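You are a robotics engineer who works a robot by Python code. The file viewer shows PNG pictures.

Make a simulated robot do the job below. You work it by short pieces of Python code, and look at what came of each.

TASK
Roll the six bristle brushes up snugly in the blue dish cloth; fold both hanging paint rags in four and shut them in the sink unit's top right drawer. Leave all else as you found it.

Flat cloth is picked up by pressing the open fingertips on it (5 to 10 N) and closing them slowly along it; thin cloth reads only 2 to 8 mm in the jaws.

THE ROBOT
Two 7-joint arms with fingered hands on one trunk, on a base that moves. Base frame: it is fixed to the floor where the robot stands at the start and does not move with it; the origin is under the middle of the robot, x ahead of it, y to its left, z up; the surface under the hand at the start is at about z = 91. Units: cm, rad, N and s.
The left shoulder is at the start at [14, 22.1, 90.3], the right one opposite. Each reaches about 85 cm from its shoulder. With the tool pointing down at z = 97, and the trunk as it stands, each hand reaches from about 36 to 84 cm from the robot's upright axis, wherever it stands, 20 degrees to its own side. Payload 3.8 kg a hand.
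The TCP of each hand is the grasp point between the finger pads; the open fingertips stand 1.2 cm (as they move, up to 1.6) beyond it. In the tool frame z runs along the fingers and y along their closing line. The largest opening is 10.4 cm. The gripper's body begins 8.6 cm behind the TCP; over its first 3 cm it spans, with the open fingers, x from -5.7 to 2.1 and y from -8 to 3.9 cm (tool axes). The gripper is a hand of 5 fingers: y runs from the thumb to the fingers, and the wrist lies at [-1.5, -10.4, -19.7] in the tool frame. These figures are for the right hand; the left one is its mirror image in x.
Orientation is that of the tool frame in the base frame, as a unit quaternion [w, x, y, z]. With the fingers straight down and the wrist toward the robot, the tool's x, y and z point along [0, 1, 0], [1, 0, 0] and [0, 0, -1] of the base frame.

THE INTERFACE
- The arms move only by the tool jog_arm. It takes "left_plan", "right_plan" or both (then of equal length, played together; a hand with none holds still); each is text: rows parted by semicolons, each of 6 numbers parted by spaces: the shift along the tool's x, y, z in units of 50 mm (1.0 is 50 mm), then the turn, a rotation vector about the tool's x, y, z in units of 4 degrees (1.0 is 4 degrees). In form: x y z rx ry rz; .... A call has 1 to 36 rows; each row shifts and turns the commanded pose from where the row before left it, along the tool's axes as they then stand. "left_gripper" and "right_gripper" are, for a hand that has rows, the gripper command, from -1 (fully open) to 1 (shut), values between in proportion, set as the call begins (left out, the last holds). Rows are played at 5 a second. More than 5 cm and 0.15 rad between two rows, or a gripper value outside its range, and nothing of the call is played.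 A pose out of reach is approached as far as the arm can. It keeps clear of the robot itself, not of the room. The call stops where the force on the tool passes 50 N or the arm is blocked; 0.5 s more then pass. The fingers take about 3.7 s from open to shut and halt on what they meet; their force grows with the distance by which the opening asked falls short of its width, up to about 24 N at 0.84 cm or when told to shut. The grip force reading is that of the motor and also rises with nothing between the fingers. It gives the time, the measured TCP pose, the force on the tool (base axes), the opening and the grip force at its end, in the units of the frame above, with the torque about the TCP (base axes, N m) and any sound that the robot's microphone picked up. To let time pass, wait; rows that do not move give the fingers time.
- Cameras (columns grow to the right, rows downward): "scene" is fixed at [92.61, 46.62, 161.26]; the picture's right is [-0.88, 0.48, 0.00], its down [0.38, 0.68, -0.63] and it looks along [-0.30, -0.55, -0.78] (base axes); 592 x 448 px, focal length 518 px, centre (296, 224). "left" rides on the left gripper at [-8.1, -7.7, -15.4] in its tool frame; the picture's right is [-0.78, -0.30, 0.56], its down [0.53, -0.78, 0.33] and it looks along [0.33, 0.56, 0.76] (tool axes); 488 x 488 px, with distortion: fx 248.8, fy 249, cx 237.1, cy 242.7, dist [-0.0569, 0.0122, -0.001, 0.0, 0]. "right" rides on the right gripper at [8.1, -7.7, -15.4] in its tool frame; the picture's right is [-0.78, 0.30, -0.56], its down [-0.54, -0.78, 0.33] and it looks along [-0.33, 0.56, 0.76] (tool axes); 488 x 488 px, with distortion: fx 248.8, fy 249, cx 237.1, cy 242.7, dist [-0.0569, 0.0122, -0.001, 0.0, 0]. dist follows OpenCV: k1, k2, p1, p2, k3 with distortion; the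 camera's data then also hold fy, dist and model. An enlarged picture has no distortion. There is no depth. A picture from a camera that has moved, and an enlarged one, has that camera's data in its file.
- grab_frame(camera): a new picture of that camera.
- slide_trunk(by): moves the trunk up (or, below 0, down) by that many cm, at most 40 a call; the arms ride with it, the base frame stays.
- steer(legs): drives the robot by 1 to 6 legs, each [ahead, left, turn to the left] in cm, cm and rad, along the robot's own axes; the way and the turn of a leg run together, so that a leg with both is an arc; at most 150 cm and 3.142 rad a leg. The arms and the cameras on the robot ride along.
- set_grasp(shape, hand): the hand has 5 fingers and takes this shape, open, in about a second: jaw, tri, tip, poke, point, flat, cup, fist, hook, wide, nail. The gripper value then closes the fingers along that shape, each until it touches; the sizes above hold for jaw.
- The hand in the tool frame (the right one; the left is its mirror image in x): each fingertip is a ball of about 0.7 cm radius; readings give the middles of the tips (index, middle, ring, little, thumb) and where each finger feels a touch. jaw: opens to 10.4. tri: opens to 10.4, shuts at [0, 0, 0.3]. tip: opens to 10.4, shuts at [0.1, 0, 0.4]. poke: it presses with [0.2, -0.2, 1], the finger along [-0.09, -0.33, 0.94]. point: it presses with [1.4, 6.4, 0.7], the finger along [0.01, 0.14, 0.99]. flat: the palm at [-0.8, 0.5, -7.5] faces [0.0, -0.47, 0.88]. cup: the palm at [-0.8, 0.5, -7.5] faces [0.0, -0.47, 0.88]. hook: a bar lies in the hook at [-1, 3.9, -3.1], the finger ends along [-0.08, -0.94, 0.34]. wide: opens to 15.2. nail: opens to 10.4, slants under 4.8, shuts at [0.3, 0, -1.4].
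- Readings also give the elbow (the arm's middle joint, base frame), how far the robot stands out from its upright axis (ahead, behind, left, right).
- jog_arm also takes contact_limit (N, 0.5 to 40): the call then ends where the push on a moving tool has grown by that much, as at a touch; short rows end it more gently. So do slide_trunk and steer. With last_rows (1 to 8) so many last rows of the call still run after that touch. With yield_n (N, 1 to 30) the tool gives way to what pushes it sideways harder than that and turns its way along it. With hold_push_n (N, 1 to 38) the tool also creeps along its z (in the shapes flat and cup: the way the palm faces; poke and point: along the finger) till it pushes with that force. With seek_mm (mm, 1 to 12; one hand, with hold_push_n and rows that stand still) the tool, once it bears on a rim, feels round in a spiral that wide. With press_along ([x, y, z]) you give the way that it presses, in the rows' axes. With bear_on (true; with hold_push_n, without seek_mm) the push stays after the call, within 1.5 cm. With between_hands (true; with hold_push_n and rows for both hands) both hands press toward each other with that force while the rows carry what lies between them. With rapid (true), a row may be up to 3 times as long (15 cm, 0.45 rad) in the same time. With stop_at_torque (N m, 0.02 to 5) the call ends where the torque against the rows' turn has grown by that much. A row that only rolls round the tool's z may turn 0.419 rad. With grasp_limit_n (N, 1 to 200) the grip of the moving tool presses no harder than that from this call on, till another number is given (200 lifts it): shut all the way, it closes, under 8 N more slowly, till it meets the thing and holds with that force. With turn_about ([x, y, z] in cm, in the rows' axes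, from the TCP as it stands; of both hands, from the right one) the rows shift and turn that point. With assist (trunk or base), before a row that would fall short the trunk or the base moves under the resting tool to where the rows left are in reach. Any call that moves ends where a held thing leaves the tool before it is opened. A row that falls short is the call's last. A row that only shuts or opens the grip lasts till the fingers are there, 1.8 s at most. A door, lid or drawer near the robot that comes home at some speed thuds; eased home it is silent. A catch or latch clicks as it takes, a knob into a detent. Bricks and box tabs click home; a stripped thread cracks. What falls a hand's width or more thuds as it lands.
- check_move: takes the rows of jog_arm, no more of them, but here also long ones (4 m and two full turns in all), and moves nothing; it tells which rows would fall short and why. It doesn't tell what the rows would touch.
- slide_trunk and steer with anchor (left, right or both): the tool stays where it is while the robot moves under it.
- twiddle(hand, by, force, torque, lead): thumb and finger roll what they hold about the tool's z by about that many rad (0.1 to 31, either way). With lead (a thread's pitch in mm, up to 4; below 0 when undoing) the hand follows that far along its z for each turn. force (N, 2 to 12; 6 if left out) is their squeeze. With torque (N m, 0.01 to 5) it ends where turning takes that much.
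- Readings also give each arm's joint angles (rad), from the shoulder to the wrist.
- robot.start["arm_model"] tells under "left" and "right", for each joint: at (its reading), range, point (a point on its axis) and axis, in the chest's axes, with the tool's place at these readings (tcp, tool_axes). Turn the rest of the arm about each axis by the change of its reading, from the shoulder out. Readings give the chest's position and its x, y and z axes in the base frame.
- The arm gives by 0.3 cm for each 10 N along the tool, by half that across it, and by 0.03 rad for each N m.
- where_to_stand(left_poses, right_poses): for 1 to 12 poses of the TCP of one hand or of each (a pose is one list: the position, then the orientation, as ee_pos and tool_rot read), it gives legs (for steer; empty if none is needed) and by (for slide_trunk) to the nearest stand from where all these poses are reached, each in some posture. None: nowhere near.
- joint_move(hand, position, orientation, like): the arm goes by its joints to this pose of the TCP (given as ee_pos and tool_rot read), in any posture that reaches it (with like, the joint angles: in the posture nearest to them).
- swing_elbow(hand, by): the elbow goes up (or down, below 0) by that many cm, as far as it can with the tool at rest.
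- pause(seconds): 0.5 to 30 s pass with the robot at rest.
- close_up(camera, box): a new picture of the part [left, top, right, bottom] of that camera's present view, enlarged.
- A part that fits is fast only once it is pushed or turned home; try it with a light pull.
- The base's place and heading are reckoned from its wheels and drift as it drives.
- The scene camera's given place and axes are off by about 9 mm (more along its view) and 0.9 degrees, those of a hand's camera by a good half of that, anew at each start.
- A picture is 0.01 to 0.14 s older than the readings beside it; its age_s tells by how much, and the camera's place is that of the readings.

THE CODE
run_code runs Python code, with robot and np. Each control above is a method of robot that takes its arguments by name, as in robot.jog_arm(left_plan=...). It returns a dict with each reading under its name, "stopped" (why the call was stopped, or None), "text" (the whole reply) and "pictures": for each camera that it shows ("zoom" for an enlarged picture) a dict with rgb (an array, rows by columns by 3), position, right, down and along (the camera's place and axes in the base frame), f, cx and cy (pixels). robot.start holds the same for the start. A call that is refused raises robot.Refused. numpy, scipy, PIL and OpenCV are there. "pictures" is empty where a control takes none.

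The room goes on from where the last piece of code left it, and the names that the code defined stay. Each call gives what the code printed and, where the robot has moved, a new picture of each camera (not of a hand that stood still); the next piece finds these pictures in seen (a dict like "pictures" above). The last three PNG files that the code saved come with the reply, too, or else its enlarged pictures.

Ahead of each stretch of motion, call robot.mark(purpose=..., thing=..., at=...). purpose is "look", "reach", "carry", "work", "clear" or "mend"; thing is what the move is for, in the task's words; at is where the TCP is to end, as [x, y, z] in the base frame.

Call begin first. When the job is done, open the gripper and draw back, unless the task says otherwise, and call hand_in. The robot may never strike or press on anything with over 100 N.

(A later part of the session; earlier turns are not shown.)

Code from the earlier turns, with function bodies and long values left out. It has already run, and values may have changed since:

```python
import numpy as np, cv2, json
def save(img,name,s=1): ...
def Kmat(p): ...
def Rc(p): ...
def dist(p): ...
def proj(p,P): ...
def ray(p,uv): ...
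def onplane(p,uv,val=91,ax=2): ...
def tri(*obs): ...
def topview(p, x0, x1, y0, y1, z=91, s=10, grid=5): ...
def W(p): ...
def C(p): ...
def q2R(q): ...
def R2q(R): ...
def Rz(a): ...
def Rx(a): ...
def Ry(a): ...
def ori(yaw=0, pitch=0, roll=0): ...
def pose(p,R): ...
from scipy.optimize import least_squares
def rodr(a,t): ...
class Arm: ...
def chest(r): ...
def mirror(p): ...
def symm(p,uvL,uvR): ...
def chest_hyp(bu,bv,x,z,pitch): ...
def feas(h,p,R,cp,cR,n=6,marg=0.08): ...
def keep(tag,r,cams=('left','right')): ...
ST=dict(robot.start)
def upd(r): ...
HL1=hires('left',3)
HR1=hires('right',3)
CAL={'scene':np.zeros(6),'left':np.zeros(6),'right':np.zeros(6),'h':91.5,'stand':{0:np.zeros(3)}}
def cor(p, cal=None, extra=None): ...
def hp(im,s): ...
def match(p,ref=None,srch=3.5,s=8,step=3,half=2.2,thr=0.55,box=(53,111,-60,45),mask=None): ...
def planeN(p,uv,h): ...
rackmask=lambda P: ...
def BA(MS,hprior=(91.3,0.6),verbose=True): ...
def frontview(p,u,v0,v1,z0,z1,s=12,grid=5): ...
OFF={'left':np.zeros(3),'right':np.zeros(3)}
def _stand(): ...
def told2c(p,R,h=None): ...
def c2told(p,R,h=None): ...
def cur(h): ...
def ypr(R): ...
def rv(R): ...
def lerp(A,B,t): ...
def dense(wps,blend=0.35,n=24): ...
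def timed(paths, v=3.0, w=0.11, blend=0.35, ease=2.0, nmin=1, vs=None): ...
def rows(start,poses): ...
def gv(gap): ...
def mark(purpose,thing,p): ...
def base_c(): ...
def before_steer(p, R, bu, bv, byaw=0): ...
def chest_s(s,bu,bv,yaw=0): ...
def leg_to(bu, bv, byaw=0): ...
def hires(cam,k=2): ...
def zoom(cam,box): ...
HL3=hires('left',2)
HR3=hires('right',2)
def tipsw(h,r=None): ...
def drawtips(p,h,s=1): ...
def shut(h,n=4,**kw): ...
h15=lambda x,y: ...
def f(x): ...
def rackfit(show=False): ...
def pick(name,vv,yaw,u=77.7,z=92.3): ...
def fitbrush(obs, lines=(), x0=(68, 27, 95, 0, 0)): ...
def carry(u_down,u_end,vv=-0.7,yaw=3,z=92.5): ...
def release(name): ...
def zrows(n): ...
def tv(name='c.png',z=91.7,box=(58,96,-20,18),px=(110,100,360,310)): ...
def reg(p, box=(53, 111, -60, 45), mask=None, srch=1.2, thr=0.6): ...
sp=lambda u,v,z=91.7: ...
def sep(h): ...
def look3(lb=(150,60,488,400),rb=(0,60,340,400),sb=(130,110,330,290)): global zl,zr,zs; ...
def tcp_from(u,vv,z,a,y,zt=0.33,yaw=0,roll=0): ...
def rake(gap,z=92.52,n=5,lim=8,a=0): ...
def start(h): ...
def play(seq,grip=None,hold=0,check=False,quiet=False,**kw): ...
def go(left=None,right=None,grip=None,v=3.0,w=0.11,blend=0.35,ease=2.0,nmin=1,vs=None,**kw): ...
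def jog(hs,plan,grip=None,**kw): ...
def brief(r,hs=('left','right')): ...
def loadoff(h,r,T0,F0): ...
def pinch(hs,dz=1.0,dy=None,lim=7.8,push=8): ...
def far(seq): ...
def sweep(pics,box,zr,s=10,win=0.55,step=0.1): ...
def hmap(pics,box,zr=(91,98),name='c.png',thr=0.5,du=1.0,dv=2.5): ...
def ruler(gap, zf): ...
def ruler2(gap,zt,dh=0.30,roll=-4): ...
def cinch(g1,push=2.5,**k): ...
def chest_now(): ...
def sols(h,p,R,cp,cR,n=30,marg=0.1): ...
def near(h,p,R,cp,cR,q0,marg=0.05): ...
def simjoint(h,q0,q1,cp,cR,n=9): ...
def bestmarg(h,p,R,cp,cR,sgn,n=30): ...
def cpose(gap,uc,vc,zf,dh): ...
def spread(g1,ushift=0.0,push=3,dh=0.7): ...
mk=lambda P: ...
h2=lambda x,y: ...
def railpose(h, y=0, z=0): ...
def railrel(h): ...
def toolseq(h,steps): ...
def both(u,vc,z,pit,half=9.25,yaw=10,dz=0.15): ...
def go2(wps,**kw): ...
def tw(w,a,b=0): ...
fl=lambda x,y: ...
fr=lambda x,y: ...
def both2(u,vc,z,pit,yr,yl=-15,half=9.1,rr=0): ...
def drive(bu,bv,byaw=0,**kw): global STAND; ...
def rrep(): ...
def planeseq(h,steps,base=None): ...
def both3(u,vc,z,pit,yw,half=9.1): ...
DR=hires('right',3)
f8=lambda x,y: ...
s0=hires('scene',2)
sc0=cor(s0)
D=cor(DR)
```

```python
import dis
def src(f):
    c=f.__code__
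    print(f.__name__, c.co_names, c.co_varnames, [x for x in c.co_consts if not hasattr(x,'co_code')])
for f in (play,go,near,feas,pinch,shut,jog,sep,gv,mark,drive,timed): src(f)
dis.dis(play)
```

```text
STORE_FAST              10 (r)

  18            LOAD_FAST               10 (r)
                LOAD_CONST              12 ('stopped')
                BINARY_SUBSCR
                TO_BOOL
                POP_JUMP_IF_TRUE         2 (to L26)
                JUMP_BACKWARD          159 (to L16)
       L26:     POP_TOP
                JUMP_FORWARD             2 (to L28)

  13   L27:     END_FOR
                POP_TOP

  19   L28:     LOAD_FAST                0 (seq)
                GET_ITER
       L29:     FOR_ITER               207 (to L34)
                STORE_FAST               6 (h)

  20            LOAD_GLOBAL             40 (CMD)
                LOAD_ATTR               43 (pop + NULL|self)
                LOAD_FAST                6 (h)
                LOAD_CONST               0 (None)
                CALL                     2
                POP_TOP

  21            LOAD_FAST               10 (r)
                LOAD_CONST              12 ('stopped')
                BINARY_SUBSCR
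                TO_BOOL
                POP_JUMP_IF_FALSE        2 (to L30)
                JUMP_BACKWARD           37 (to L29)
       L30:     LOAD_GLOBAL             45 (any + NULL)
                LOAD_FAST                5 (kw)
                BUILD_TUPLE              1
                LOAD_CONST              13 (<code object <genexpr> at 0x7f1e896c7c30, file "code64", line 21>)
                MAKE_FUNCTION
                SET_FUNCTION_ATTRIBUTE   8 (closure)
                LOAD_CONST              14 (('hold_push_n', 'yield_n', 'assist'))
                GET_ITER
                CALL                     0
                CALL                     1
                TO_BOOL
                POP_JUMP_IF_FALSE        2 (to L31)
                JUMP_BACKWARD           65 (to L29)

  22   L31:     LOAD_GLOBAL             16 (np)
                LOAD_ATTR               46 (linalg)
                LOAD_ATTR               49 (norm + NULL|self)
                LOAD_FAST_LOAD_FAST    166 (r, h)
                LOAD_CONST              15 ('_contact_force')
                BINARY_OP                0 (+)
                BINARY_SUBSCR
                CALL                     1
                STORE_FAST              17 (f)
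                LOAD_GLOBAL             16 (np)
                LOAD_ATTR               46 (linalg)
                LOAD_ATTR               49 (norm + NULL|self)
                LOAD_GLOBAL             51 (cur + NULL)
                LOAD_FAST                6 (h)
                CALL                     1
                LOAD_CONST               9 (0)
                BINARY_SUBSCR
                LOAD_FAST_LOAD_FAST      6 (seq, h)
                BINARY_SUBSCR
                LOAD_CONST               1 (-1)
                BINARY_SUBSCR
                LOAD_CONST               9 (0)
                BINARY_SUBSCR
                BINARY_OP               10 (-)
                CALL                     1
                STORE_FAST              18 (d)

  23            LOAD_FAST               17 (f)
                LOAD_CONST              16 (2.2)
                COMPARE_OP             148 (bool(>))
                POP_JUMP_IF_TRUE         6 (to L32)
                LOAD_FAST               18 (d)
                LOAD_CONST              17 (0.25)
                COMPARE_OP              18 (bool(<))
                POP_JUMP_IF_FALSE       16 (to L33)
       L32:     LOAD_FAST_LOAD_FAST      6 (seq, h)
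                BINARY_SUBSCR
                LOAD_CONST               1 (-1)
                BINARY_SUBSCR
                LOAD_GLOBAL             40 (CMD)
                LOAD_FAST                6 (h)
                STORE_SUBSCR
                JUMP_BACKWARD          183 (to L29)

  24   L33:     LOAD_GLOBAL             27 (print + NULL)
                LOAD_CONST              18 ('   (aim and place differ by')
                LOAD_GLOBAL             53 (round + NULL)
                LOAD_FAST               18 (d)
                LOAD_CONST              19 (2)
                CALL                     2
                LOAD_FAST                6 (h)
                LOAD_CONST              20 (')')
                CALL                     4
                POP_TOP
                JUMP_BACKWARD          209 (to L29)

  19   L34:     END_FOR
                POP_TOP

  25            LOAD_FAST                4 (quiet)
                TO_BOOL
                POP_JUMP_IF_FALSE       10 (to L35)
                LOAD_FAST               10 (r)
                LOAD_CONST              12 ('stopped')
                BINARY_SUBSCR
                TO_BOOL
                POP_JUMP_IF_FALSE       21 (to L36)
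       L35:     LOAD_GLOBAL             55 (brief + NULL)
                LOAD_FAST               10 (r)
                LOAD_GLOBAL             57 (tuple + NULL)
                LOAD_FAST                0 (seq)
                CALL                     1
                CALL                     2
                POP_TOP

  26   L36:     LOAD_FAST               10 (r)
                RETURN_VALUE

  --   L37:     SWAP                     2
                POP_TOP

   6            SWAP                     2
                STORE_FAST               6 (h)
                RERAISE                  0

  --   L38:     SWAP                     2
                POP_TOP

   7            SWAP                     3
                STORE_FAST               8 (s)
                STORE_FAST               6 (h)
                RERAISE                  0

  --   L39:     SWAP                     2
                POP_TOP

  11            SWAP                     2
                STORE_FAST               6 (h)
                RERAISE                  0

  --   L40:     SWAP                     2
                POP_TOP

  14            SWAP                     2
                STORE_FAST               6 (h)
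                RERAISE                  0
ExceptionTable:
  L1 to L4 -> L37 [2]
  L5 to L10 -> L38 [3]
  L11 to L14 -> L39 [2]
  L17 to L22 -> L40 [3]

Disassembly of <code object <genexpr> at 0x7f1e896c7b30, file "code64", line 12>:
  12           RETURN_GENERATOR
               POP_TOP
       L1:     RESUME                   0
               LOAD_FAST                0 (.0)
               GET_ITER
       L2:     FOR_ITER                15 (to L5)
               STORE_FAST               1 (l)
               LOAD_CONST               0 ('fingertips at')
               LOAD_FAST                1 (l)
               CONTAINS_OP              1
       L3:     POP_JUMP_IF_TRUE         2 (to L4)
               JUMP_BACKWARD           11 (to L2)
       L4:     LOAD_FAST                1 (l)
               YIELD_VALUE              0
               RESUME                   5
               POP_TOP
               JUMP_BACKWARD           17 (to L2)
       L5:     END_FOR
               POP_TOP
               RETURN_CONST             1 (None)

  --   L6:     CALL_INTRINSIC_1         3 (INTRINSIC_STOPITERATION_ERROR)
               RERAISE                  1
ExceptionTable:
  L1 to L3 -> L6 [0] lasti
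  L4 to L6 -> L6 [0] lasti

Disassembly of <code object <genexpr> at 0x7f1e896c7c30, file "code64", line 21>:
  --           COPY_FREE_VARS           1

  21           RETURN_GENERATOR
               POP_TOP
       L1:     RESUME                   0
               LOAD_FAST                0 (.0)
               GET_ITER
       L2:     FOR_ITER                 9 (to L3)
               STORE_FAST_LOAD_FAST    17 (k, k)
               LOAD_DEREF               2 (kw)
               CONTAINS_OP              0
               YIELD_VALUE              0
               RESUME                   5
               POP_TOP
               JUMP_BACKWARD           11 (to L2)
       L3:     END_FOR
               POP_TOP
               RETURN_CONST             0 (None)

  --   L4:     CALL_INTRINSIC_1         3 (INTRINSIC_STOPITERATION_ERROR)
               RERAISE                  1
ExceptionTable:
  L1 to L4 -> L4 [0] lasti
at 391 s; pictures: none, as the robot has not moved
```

```python
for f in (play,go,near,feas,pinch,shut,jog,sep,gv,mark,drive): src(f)
cp,cR=chest_now()
q0=np.array(ST['right_joint angles'])
print(near('right',np.array([68.2,17.2,94.15]),ori(17,6,0),cp,cR,q0))
print([ (j['range']) for j in robot.start['arm_model']['right']['joints']] if 'joints' in robot.start['arm_model']['right'] else robot.start['arm_model']['right'])
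print(ST['stands out'], ST['chest position'], ST['chest axes'])
```

```text
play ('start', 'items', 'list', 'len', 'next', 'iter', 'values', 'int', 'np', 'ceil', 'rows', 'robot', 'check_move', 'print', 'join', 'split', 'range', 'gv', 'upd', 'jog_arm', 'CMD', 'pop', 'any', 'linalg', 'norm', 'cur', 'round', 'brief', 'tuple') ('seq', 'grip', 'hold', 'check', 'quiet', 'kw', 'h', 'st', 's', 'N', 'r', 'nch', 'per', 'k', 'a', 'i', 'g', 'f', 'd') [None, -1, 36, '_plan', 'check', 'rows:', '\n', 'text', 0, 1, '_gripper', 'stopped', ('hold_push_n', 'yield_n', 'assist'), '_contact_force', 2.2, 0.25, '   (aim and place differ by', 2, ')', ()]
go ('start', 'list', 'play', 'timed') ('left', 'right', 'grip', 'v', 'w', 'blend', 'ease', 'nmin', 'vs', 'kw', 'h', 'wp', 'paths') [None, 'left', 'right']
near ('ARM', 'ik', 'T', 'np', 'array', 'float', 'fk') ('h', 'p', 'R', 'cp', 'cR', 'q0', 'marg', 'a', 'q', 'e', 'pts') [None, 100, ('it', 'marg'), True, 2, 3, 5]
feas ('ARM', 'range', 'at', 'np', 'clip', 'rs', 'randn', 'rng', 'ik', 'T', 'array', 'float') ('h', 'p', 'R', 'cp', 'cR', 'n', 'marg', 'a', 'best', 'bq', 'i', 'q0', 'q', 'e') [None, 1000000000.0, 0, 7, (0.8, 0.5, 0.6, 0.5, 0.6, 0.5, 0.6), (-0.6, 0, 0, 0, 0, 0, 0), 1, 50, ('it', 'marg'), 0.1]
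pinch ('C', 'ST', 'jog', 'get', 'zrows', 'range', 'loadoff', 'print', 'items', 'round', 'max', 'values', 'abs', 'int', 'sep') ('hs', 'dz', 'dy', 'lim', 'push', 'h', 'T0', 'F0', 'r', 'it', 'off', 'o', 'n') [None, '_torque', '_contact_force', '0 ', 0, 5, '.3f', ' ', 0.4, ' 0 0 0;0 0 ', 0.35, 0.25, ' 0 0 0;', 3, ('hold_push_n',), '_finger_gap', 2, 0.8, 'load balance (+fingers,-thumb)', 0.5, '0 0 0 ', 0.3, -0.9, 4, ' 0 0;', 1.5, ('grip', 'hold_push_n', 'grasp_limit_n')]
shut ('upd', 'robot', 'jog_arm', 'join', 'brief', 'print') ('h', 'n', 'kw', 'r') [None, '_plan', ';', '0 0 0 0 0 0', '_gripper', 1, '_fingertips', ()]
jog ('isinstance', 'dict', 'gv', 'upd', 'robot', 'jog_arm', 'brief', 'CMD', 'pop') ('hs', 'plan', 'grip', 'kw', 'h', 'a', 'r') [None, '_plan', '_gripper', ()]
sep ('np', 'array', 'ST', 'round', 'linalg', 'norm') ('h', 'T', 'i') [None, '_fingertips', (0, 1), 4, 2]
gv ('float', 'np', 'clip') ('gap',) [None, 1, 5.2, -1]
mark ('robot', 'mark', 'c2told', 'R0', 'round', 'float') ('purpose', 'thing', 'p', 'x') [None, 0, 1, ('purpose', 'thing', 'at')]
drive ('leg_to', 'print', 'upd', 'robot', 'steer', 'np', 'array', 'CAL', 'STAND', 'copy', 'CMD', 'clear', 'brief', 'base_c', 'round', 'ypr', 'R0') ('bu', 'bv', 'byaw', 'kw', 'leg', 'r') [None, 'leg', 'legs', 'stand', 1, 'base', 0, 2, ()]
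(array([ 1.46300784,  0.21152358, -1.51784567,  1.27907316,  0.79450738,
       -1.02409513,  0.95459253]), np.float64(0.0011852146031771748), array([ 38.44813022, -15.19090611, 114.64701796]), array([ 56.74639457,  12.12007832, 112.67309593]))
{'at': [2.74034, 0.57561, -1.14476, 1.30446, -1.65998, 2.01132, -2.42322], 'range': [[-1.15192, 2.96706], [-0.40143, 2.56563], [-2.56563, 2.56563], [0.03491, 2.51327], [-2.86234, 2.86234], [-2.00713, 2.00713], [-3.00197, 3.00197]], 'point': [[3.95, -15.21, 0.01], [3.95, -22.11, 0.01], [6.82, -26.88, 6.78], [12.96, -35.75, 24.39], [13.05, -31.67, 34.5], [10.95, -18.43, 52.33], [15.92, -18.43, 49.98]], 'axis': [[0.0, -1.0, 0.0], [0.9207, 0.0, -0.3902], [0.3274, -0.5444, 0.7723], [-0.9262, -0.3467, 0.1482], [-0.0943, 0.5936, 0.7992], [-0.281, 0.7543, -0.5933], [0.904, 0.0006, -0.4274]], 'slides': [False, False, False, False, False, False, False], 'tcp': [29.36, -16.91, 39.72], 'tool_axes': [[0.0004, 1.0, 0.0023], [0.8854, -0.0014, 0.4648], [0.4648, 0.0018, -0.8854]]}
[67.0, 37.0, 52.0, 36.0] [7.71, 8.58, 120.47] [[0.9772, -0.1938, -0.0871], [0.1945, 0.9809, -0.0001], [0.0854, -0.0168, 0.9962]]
at 391 s; pictures: none, as the robot has not moved
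```

```python
def simpath(h,wps,cp,cR,q0=None,n=6,show=True):
    q=np.array(ST[h+'_joint angles']) if q0 is None else q0
    A=wps[0]; worst=0
    rng=np.array(robot.start['arm_model'][h]['range'])
    for B in wps[1:]:
        for t in np.linspace(0,1,n+1)[1:]:
            p,R=lerp(A,B,t)
            q,e,el,wr=near(h,p,R,cp,cR,q)
            worst=max(worst,e)
        m=np.minimum(q-rng[:,0],rng[:,1]-q)
        if show: print(np.round(B[0],1),np.round(ypr(B[1])),'q',np.round(q,2),'err %.2f'%worst,'marg %.2f j%d'%(m.min(),m.argmin()),'el',np.round(el),'wr',np.round(wr))
        A=B; worst=0
    return q
def P_(u,v,z,y=0,p=0,r=0): return (np.array([u,v,z],float),ori(y,p,r))
cp,cR=chest_now()
for pit in (50,62):
    print('pitch',pit)
    q=simpath('right',[cur('right'),P_(66,15,100,15,8),P_(50,-20,98,0,30),P_(44,-33,86,0,pit),P_(52.7,-34,81,0,pit),P_(40,-34,81,0,pit),P_(29,-34,81,0,pit),P_(26,-34,83,0,pit),P_(30,-30,98,20,30),P_(73.5,0.5,96,90,0),P_(73.5,0.5,92.5,90,0),P_(73.5,0.5,108,90,0),P_(38,-45,104,0,0),P_(36,-45,84,0,0),P_(46,-45,76,0,0),P_(44,-40,98,0,0),P_(61.5,26,96,90,0),P_(61.5,26,108,90,0),P_(38,-25,104,0,0),P_(36,-25,84,0,0),P_(46,-25,76,0,0)],cp,cR)
```

```text
pitch 50
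[ 66.  15. 100.] [15.  8.  0.] q [ 1.53  0.34 -1.48  1.51  0.8  -1.16  1.03] err 0.01 marg 0.74 j1 el [ 38. -19. 117.] wr [ 54.  10. 118.]
[ 50. -20.  98.] [-0. 30.  0.] q [ 1.28  1.76 -1.63  2.46 -0.05 -0.69  1.6 ] err 0.83 marg 0.05 j3 el [  7. -41. 121.] wr [ 32. -22. 110.]
[ 44. -33.  86.] [-0. 50.  0.] q [ 1.25  1.72 -2.27  1.98 -1.49 -1.05  2.8 ] err 0.01 marg 0.20 j6 el [  7. -41. 119.] wr [ 22. -35.  91.]
[ 52.7 -34.   81. ] [-0. 50.  0.] q [ 1.25  1.36 -2.28  1.64 -1.31 -1.1   2.88] err 0.00 marg 0.12 j6 el [ 17. -40. 115.] wr [ 31. -36.  86.]
[ 40. -34.  81.] [-0. 50.  0.] q [ 1.14  1.57 -2.39  1.83 -1.49 -1.29  2.87] err 0.00 marg 0.14 j6 el [ 11. -41. 117.] wr [ 18. -36.  86.]
[ 29. -34.  81.] [-0. 50.  0.] q [ 0.98  1.62 -2.52  1.87 -1.61 -1.56  2.88] err 0.02 marg 0.05 j2 el [  9. -41. 118.] wr [  7. -36.  86.]
[ 26. -34.  83.] [-0. 50.  0.] q [ 0.94  1.72 -2.52  1.92 -1.69 -1.57  2.88] err 0.01 marg 0.05 j2 el [  6. -41. 120.] wr [  4. -35.  88.]
[ 30. -30.  98.] [20. 30.  0.] q [-0.46  2.52 -1.29  2.46 -1.6  -1.59  2.95] err 3.10 marg 0.05 j1 el [ 22. -31. 139.] wr [ 11. -35. 108.]
[73.5  0.5 96. ] [90. -0.  0.] q [ 1.58 -0.02 -1.17  0.08 -1.32  1.48  1.57] err 3.62 marg 0.05 j3 el [ 39.  -9. 119.] wr [ 72.  -8. 116.]
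[73.5  0.5 92.5] [90. -0.  0.] q [ 1.55 -0.   -2.08  0.08 -0.37  1.41  1.53] err 4.35 marg 0.05 j3 el [ 39.  -9. 116.] wr [ 71.  -9. 112.]
[ 73.5   0.5 108. ] [90. -0.  0.] q [ 1.8  -0.01 -2.32  0.08 -0.13  1.6   1.67] err 4.27 marg 0.05 j3 el [ 39. -10. 122.] wr [ 72.  -9. 127.]
[ 38. -45. 104.] [-0. -0.  0.] q [ 1.83  1.1  -2.52  0.08 -0.2   1.84  2.08] err 16.07 marg 0.05 j2 el [ 25. -37. 120.] wr [ 39. -67. 123.]
[ 36. -45.  84.] [-0. -0.  0.] q [ 0.94  1.07 -2.31  0.08  0.5   1.53  1.72] err 15.89 marg 0.05 j3 el [ 21. -37. 108.] wr [ 32. -65.  98.]
[ 46. -45.  76.] [-0. -0.  0.] q [ 0.99  0.86 -2.52  0.08  0.61  1.14  1.79] err 13.41 marg 0.05 j2 el [ 24. -33. 106.] wr [ 41. -58.  93.]
[ 44. -40.  98.] [-0. -0.  0.] q [ 1.62  0.92 -2.52  0.08 -0.06  1.68  2.17] err 16.29 marg 0.05 j2 el [ 29. -34. 117.] wr [ 49. -60. 116.]
[61.5 26.  96. ] [90. -0.  0.] q [ 1.59 -0.35 -2.52  0.08  0.12  1.29  1.8 ] err 18.82 marg 0.05 j2 el [ 36.  -0. 116.] wr [ 67.  11. 114.]
[ 61.5  26.  108. ] [90. -0.  0.] q [ 1.81 -0.35 -2.52  0.08  0.17  1.44  1.94] err 4.55 marg 0.05 j2 el [ 37.  -0. 122.] wr [ 67.  11. 126.]
[ 38. -25. 104.] [-0. -0.  0.] q [ 1.69 -0.35 -2.52  0.08 -1.25  1.96  2.95] err 40.06 marg 0.05 j2 el [ 37.  -0. 119.] wr [ 68.  11. 120.]
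[ 36. -25.  84.] [-0. -0.  0.] q [ 1.26 -0.35 -2.52  0.08 -1.3   1.96  2.95] err 40.92 marg 0.05 j2 el [ 34.  -0. 108.] wr [62. 11. 96.]
[ 46. -25.  76.] [-0. -0.  0.] q [ 1.18 -0.35 -2.52  0.08 -1.36  1.47  2.95] err 40.45 marg 0.05 j2 el [ 32.  -0. 106.] wr [60. 11. 92.]
pitch 62
[ 66.  15. 100.] [15.  8.  0.] q [ 1.53  0.34 -1.48  1.51  0.8  -1.16  1.03] err 0.01 marg 0.74 j1 el [ 38. -19. 117.] wr [ 54.  10. 118.]
[ 50. -20.  98.] [-0. 30.  0.] q [ 1.28  1.76 -1.63  2.46 -0.05 -0.69  1.6 ] err 0.83 marg 0.05 j3 el [  7. -41. 121.] wr [ 32. -22. 110.]
[ 44. -33.  86.] [-0. 62.  0.] q [ 1.17  1.53 -2.34  1.83 -1.5  -1.43  2.85] err 0.02 marg 0.16 j6 el [ 12. -41. 117.] wr [ 22. -35.  86.]
[ 52.7 -34.   81. ] [-0. 62.  0.] q [ 1.03  1.23 -2.15  1.47 -1.34 -1.38  2.95] err 0.02 marg 0.05 j6 el [ 19. -39. 112.] wr [ 30. -35.  81.]
[ 40. -34.  81.] [-0. 62.  0.] q [ 0.89  1.38 -2.26  1.66 -1.46 -1.63  2.91] err 0.00 marg 0.10 j6 el [ 14. -40. 113.] wr [ 18. -36.  81.]
[ 29. -34.  81.] [-0. 62.  0.] q [ 0.72  1.39 -2.37  1.69 -1.52 -1.91  2.89] err 0.00 marg 0.10 j5 el [ 12. -40. 113.] wr [  7. -36.  81.]
[ 26. -34.  83.] [-0. 62.  0.] q [ 0.7   1.46 -2.4   1.75 -1.59 -1.95  2.87] err 0.01 marg 0.06 j5 el [ 11. -41. 115.] wr [  4. -35.  83.]
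[ 30. -30.  98.] [20. 30.  0.] q [-0.46  2.52 -1.29  2.46 -1.6  -1.59  2.95] err 3.10 marg 0.05 j1 el [ 22. -31. 139.] wr [ 11. -35. 108.]
[73.5  0.5 96. ] [90. -0.  0.] q [ 1.58 -0.02 -1.17  0.08 -1.32  1.48  1.57] err 3.62 marg 0.05 j3 el [ 39.  -9. 119.] wr [ 72.  -8. 116.]
[73.5  0.5 92.5] [90. -0.  0.] q [ 1.55 -0.   -2.08  0.08 -0.37  1.41  1.53] err 4.35 marg 0.05 j3 el [ 39.  -9. 116.] wr [ 71.  -9. 112.]
[ 73.5   0.5 108. ] [90. -0.  0.] q [ 1.8  -0.01 -2.32  0.08 -0.13  1.6   1.67] err 4.27 marg 0.05 j3 el [ 39. -10. 122.] wr [ 72.  -9. 127.]
[ 38. -45. 104.] [-0. -0.  0.] q [ 1.83  1.1  -2.52  0.08 -0.2   1.84  2.08] err 16.07 marg 0.05 j2 el [ 25. -37. 120.] wr [ 39. -67. 123.]
[ 36. -45.  84.] [-0. -0.  0.] q [ 0.94  1.07 -2.31  0.08  0.5   1.53  1.72] err 15.89 marg 0.05 j3 el [ 21. -37. 108.] wr [ 32. -65.  98.]
[ 46. -45.  76.] [-0. -0.  0.] q [ 0.99  0.86 -2.52  0.08  0.61  1.14  1.79] err 13.41 marg 0.05 j2 el [ 24. -33. 106.] wr [ 41. -58.  93.]
[ 44. -40.  98.] [-0. -0.  0.] q [ 1.62  0.92 -2.52  0.08 -0.06  1.68  2.17] err 16.29 marg 0.05 j2 el [ 29. -34. 117.] wr [ 49. -60. 116.]
[61.5 26.  96. ] [90. -0.  0.] q [ 1.59 -0.35 -2.52  0.08  0.12  1.29  1.8 ] err 18.82 marg 0.05 j2 el [ 36.  -0. 116.] wr [ 67.  11. 114.]
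[ 61.5  26.  108. ] [90. -0.  0.] q [ 1.81 -0.35 -2.52  0.08  0.17  1.44  1.94] err 4.55 marg 0.05 j2 el [ 37.  -0. 122.] wr [ 67.  11. 126.]
[ 38. -25. 104.] [-0. -0.  0.] q [ 1.69 -0.35 -2.52  0.08 -1.25  1.96  2.95] err 40.06 marg 0.05 j2 el [ 37.  -0. 119.] wr [ 68.  11. 120.]
[ 36. -25.  84.] [-0. -0.  0.] q [ 1.26 -0.35 -2.52  0.08 -1.3   1.96  2.95] err 40.92 marg 0.05 j2 el [ 34.  -0. 108.] wr [62. 11. 96.]
[ 46. -25.  76.] [-0. -0.  0.] q [ 1.18 -0.35 -2.52  0.08 -1.36  1.47  2.95] err 40.45 marg 0.05 j2 el [ 32.  -0. 106.] wr [60. 11. 92.]
at 391 s; pictures: none, as the robot has not moved
```

```python
z=zoom('scene',(440,70,592,440)); 
print(z['rgb'].shape)
save(s0['rgb'][150:896,820:1184],'a.png',2)
for uv in [(888,199),(945,275),(832,195),(645,232),(1090,155)]:
    print(uv,np.round(onplane(sc0,uv,0),1))
print(chest_now()[0], chest_s(25,6.2,10.1)[0])
for s_ in (43,35,25,15,10,5,0,-2.5):
    c_,R_=chest_s(s_,0,0); print(s_,np.round(c_,1),np.round(c_+R_@np.array([3.95,-22.11,0]),1))
```

```text
(448, 592, 3)
(888, 199) [ -47.8 -114.5    0. ]
(945, 275) [-47.2 -85.2   0. ]
(832, 195) [ -35.4 -120.3    0. ]
(645, 232) [  13.5 -121.4    0. ]
(1090, 155) [-105.4 -114.4    0. ]
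[  5.7967309   10.08654032 120.47      ] [  5.89015575  10.1        120.28598268]
43 [ -2.9   0.  138.4] [  1.1 -22.1 138.4]
35 [ -2.9   0.  130.4] [  1.1 -22.1 130.4]
25 [ -0.3   0.  120.3] [  3.6 -22.1 119.9]
15 [  4.1   0.  109.5] [  8.  -22.1 108.6]
10 [  6.3   0.  103.9] [ 10.1 -22.1 102.6]
5 [ 8.4  0.  98.1] [ 12.1 -22.1  96.5]
0 [10.5  0.  92.1] [ 14.  -22.1  90.3]
-2.5 [11.5  0.  89.1] [ 14.9 -22.1  87.1]
at 391 s; pictures: a.png
```

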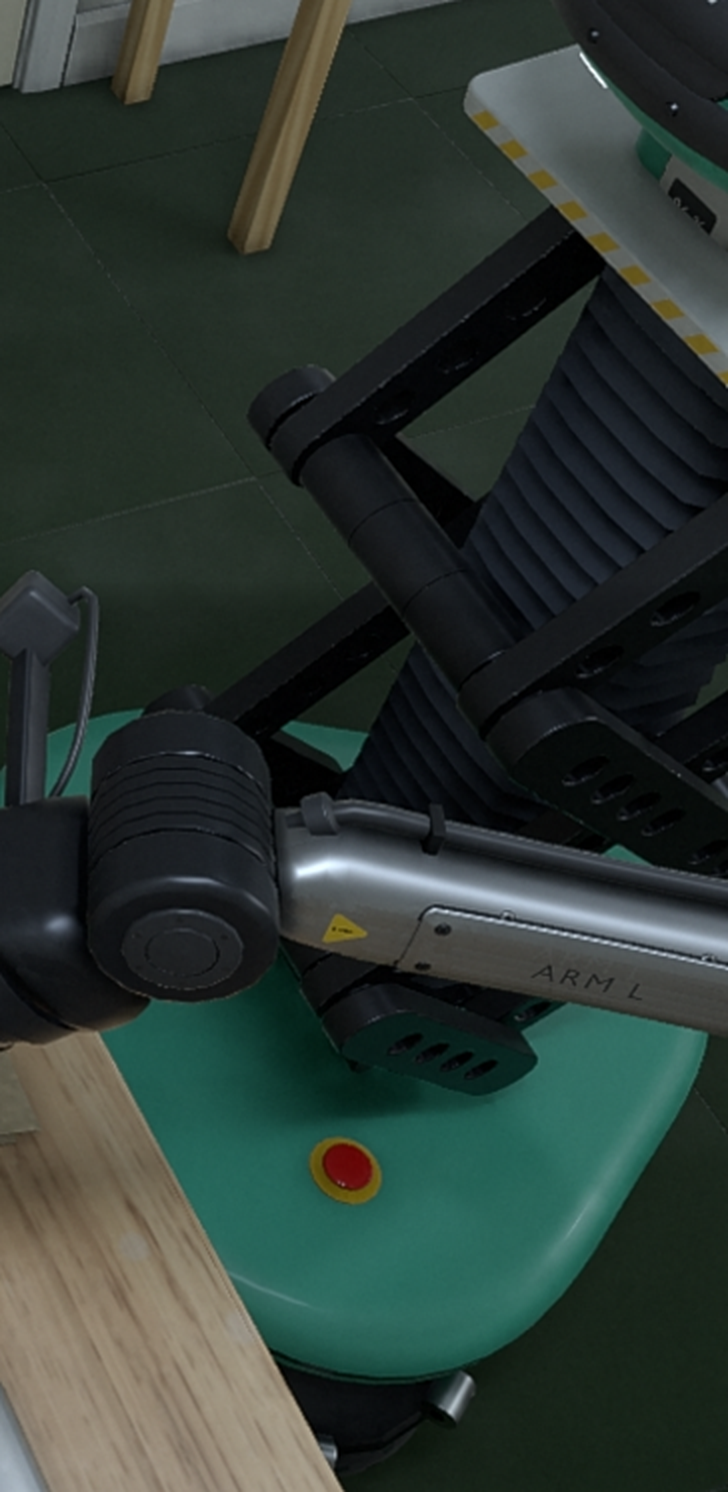

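```python
def symtri(uvR,uvL):
    def f(x):
        u,z,w=x
        return np.r_[np.ravel(proj(sc0,np.array([u,10.1-w,z])))-uvR,np.ravel(proj(sc0,np.array([u,10.1+w,z])))-uvL]
    r=least_squares(f,[20,60,15]); return np.round(r.x,1),np.round(r.fun,1)
print('knee',symtri(np.array([960,350]),np.array([1090,528])))
print('foot',symtri(np.array([905,505]),np.array([1000,672])))
# key poses
def best(h,p,R,cp,cR):
    S_=sols(h,p,R,cp,cR,n=8,marg=0.1)
    return S_
print(sols('left',np.array([61.5,26,92.5]),ori(-90,0,0),*chest_now(),n=8))
```

```text
knee (array([18.7, 76.6, 12.8]), array([-0.9,  0.7,  0.8, -0.6]))
foot (array([18.4, 45.8, 12.9]), array([-3. ,  1.8,  2.7, -1.6]))
[(array([ 1.16643712,  0.64906478, -0.98500764,  1.23072068, -1.44134235,
        1.4040763 ,  1.99224771]), array([ 32.24559167,  47.94190555, 109.8987567 ]), array([ 63.00438401,  36.43610825, 112.22084989])), (array([ 0.93617518,  0.42637653, -0.47292515,  1.2309431 ,  1.28639422,
       -1.66951753, -1.16975333]), array([ 31.78172667,  43.10288937, 104.18467534]), array([ 63.0043434 ,  36.43571474, 112.2209861 ]))]
at 391 s; pictures: none, as the robot has not moved
```

```python
import time as _t
SEEDS={'left':[np.array([0.94,0.43,-0.47,1.23,1.29,-1.5,-1.17]),np.array([1.14,0.95,-1.08,1.56,1.08,-0.9,0.29]),np.array([1.2,1.2,-1.6,1.9,0.3,-0.8,1.2])],
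       'right':[np.array([0.94,0.43,-0.47,1.23,1.29,-1.5,-1.17]),np.array([1.14,0.95,-1.08,1.56,1.08,-0.9,0.29]),np.array([1.2,1.2,-1.6,1.9,0.3,-0.8,1.2]),np.array([1.2,1.4,-2.2,1.7,-1.3,-1.1,2.7])]}
def okp(h,pose,cp,cR,marg=0.15):
    b=1e9
    for q0 in SEEDS[h]:
        q,e,el,wr=near(h,pose[0],pose[1],cp,cR,q0,marg)
        b=min(b,e)
        if e<0.1: break
    return b
t0=_t.time()
KP={'LG':('left',P_(73.5,0.5,92.5,-90)),'LGup':('left',P_(70,0.5,106,-90)),'LB':('left',P_(61.5,26,92.5,-90)),'LBup':('left',P_(61.5,26,106,-90)),
    'RG':('right',P_(73.5,0.5,92.5,90)),'RB':('right',P_(61.5,26,92.5,90)),
    'H0':('right',P_(52.7,-33,81,0,45)),'H1':('right',P_(29,-33,81,0,45)),
    'Ll1':('left',P_(43,-26,76,-90)),'Ll2':('left',P_(43,-41,76,-90)),'Lup':('left',P_(43,-15,104,-90)),
    'Rl90':('right',P_(43,-35,76,90)),'Rup90':('right',P_(43,-47,104,90)),'Rl0':('right',P_(47,-40,76,0,10)),'Rup0':('right',P_(38,-40,104,0))}
print(list(KP))
for s_ in (25,10,0):
  for (bu,bv,yw) in [(6.2,10.1,0),(6.2,0,0),(6,-8,0),(0,-5,0),(0,5,0),(6,10,-20),(12,12,-25),(12,12,0),(-8,-25,0)]:
    cp,cR=chest_s(s_,bu,bv,yw)
    print(s_,(bu,bv,yw),' '.join('%s:%s'%(k,'ok' if e<0.1 else '%.0f'%e) for k,e in ((k,okp(h,p,cp,cR)) for k,(h,p) in KP.items())))
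    if _t.time()-t0>200: break
print(_t.time()-t0)
```

```text
['LG', 'LGup', 'LB', 'LBup', 'RG', 'RB', 'H0', 'H1', 'Ll1', 'Ll2', 'Lup', 'Rl90', 'Rup90', 'Rl0', 'Rup0']
25 (6.2, 10.1, 0) LG:5 LGup:2 LB:ok LBup:ok RG:2 RB:ok H0:ok H1:ok Ll1:8 Ll2:36 Lup:ok Rl90:ok Rup90:ok Rl0:ok Rup0:ok
25 (6.2, 0, 0) LG:3 LGup:0 LB:ok LBup:ok RG:3 RB:5 H0:ok H1:ok Ll1:ok Ll2:23 Lup:ok Rl90:ok Rup90:ok Rl0:ok Rup0:2
25 (6, -8, 0) LG:2 LGup:ok LB:ok LBup:ok RG:4 RB:10 H0:ok H1:ok Ll1:ok Ll2:10 Lup:ok Rl90:ok Rup90:ok Rl0:ok Rup0:5
25 (0, -5, 0) LG:7 LGup:4 LB:0 LBup:0 RG:13 RB:10 H0:ok H1:ok Ll1:ok Ll2:19 Lup:ok Rl90:ok Rup90:ok Rl0:ok Rup0:1
25 (0, 5, 0) LG:8 LGup:5 LB:ok LBup:ok RG:7 RB:5 H0:ok H1:ok Ll1:4 Ll2:24 Lup:ok Rl90:ok Rup90:ok Rl0:ok Rup0:ok
25 (6, 10, -20) LG:ok LGup:ok LB:ok LBup:ok RG:8 RB:8 H0:ok H1:ok Ll1:ok Ll2:11 Lup:ok Rl90:ok Rup90:1 Rl0:ok Rup0:ok
25 (12, 12, -25) LG:ok LGup:ok LB:ok LBup:ok RG:5 RB:9 H0:ok H1:ok Ll1:ok Ll2:21 Lup:ok Rl90:ok Rup90:0 Rl0:ok Rup0:ok
25 (12, 12, 0) LG:1 LGup:ok LB:ok LBup:ok RG:ok RB:ok H0:ok H1:ok Ll1:17 Ll2:39 Lup:ok Rl90:ok Rup90:ok Rl0:ok Rup0:ok
25 (-8, -25, 0) LG:14 LGup:13 LB:34 LBup:14 RG:19 RB:32 H0:ok H1:ok Ll1:ok Ll2:ok Lup:ok Rl90:ok Rup90:ok Rl0:ok Rup0:ok
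10 (6.2, 10.1, 0) LG:1 LGup:1 LB:ok LBup:ok RG:ok RB:ok H0:ok H1:1 Ll1:10 Ll2:32 Lup:ok Rl90:ok Rup90:3 Rl0:ok Rup0:ok
10 (6.2, 0, 0) LG:ok LGup:ok LB:ok LBup:ok RG:ok RB:1 H0:3 H1:5 Ll1:ok Ll2:16 Lup:ok Rl90:ok Rup90:ok Rl0:1 Rup0:ok
10 (6, -8, 0) LG:ok LGup:ok LB:ok LBup:ok RG:0 RB:6 H0:6 H1:8 Ll1:ok Ll2:2 Lup:ok Rl90:ok Rup90:ok Rl0:5 Rup0:2
10 (0, -5, 0) LG:2 LGup:2 LB:ok LBup:ok RG:4 RB:7 H0:2 H1:8 Ll1:ok Ll2:11 Lup:ok Rl90:ok Rup90:ok Rl0:0 Rup0:ok
10 (0, 5, 0) LG:4 LGup:4 LB:ok LBup:ok RG:3 RB:1 H0:ok H1:4 Ll1:0 Ll2:27 Lup:ok Rl90:ok Rup90:1 Rl0:ok Rup0:ok
10 (6, 10, -20) LG:ok LGup:ok LB:ok LBup:ok RG:4 RB:5 H0:ok H1:3 Ll1:ok Ll2:13 Lup:ok Rl90:ok Rup90:3 Rl0:ok Rup0:ok
10 (12, 12, -25) LG:ok LGup:ok LB:ok LBup:ok RG:1 RB:4 H0:ok H1:1 Ll1:ok Ll2:9 Lup:ok Rl90:ok Rup90:3 Rl0:ok Rup0:ok
10 (12, 12, 0) LG:ok LGup:ok LB:ok LBup:ok RG:ok RB:ok H0:ok H1:ok Ll1:11 Ll2:32 Lup:ok Rl90:ok Rup90:3 Rl0:ok Rup0:ok
10 (-8, -25, 0) LG:12 LGup:9 LB:19 LBup:13 RG:14 RB:29 H0:ok H1:6 Ll1:ok Ll2:ok Lup:ok Rl90:ok Rup90:ok Rl0:ok Rup0:ok
0 (6.2, 10.1, 0) LG:0 LGup:3 LB:ok LBup:ok RG:ok RB:ok H0:3 H1:2 Ll1:8 Ll2:31 Lup:ok Rl90:ok Rup90:8 Rl0:ok Rup0:ok
0 (6.2, 0, 0) LG:ok LGup:1 LB:ok LBup:1 RG:ok RB:1 H0:9 H1:9 Ll1:ok Ll2:15 Lup:ok Rl90:ok Rup90:5 Rl0:4 Rup0:ok
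0 (6, -8, 0) LG:ok LGup:0 LB:ok LBup:4 RG:0 RB:6 H0:13 H1:14 Ll1:ok Ll2:2 Lup:ok Rl90:ok Rup90:3 Rl0:8 Rup0:ok
0 (0, -5, 0) LG:2 LGup:10 LB:ok LBup:3 RG:3 RB:6 H0:8 H1:14 Ll1:ok Ll2:7 Lup:ok Rl90:ok Rup90:3 Rl0:3 Rup0:ok
0 (0, 5, 0) LG:3 LGup:7 LB:ok LBup:1 RG:2 RB:1 H0:3 H1:7 Ll1:ok Ll2:25 Lup:ok Rl90:ok Rup90:6 Rl0:ok Rup0:ok
0 (6, 10, -20) LG:ok LGup:ok LB:ok LBup:2 RG:3 RB:5 H0:1 H1:7 Ll1:ok Ll2:5 Lup:ok Rl90:ok Rup90:9 Rl0:ok Rup0:ok
0 (12, 12, -25) LG:ok LGup:ok LB:ok LBup:3 RG:1 RB:4 H0:2 H1:5 Ll1:ok Ll2:5 Lup:ok Rl90:ok Rup90:10 Rl0:ok Rup0:ok
0 (12, 12, 0) LG:ok LGup:ok LB:ok LBup:ok RG:ok RB:ok H0:3 H1:ok Ll1:13 Ll2:32 Lup:ok Rl90:ok Rup90:9 Rl0:ok Rup0:ok
0 (-8, -25, 0) LG:9 LGup:11 LB:7 LBup:11 RG:13 RB:22 H0:1 H1:11 Ll1:ok Ll2:ok Lup:ok Rl90:ok Rup90:ok Rl0:1 Rup0:0
21.395187854766846
at 391 s; pictures: none, as the robot has not moved
```

```python
pl,Rl_=start('left'); pr,Rr_=start('right')
mark('clear','beige paint rag',pr+np.array([-1.2,0,6]))
def rel(p,R):
    return [(p+np.array(d),R) for d in [(-0.05,0,0.0),(-0.15,0,0.05),(-0.3,0,0.15),(-0.45,0,0.35),(-0.6,0,0.7),(-0.7,0,1.3),(-0.8,0,2.2),(-0.9,0,3.4),(-1.05,0,4.8),(-1.2,0,6)]]
r=play({'left':rel(pl,Rl_),'right':rel(pr,Rr_)},grip={'left':2.8,'right':2.8})
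s=hires('scene',2); save(s['rgb'],'a.png')
save(topview(cor(s),50,100,-20,45,z=91.7,s=14),'b.png')
```

```text
stopped: None t 394.8
  left uvz [ 67.    35.41 100.04] ypr [-16.9   5.9   0.1] F [0.7 0.  0.3] gap 2.78 grip 0.0 q [ 1.21  0.99 -1.02  1.65  1.13 -1.02  0.31]
  right uvz [ 67.01  17.11 100.13] ypr [17.1  5.8  0. ] F [-0.4 -0.3 -1.5] gap 2.74 grip 0.1 q [ 1.55  0.25 -1.47  1.38  0.87 -1.13  0.94]
at 395 s; pictures: scene, right, left, a.png, b.png
```

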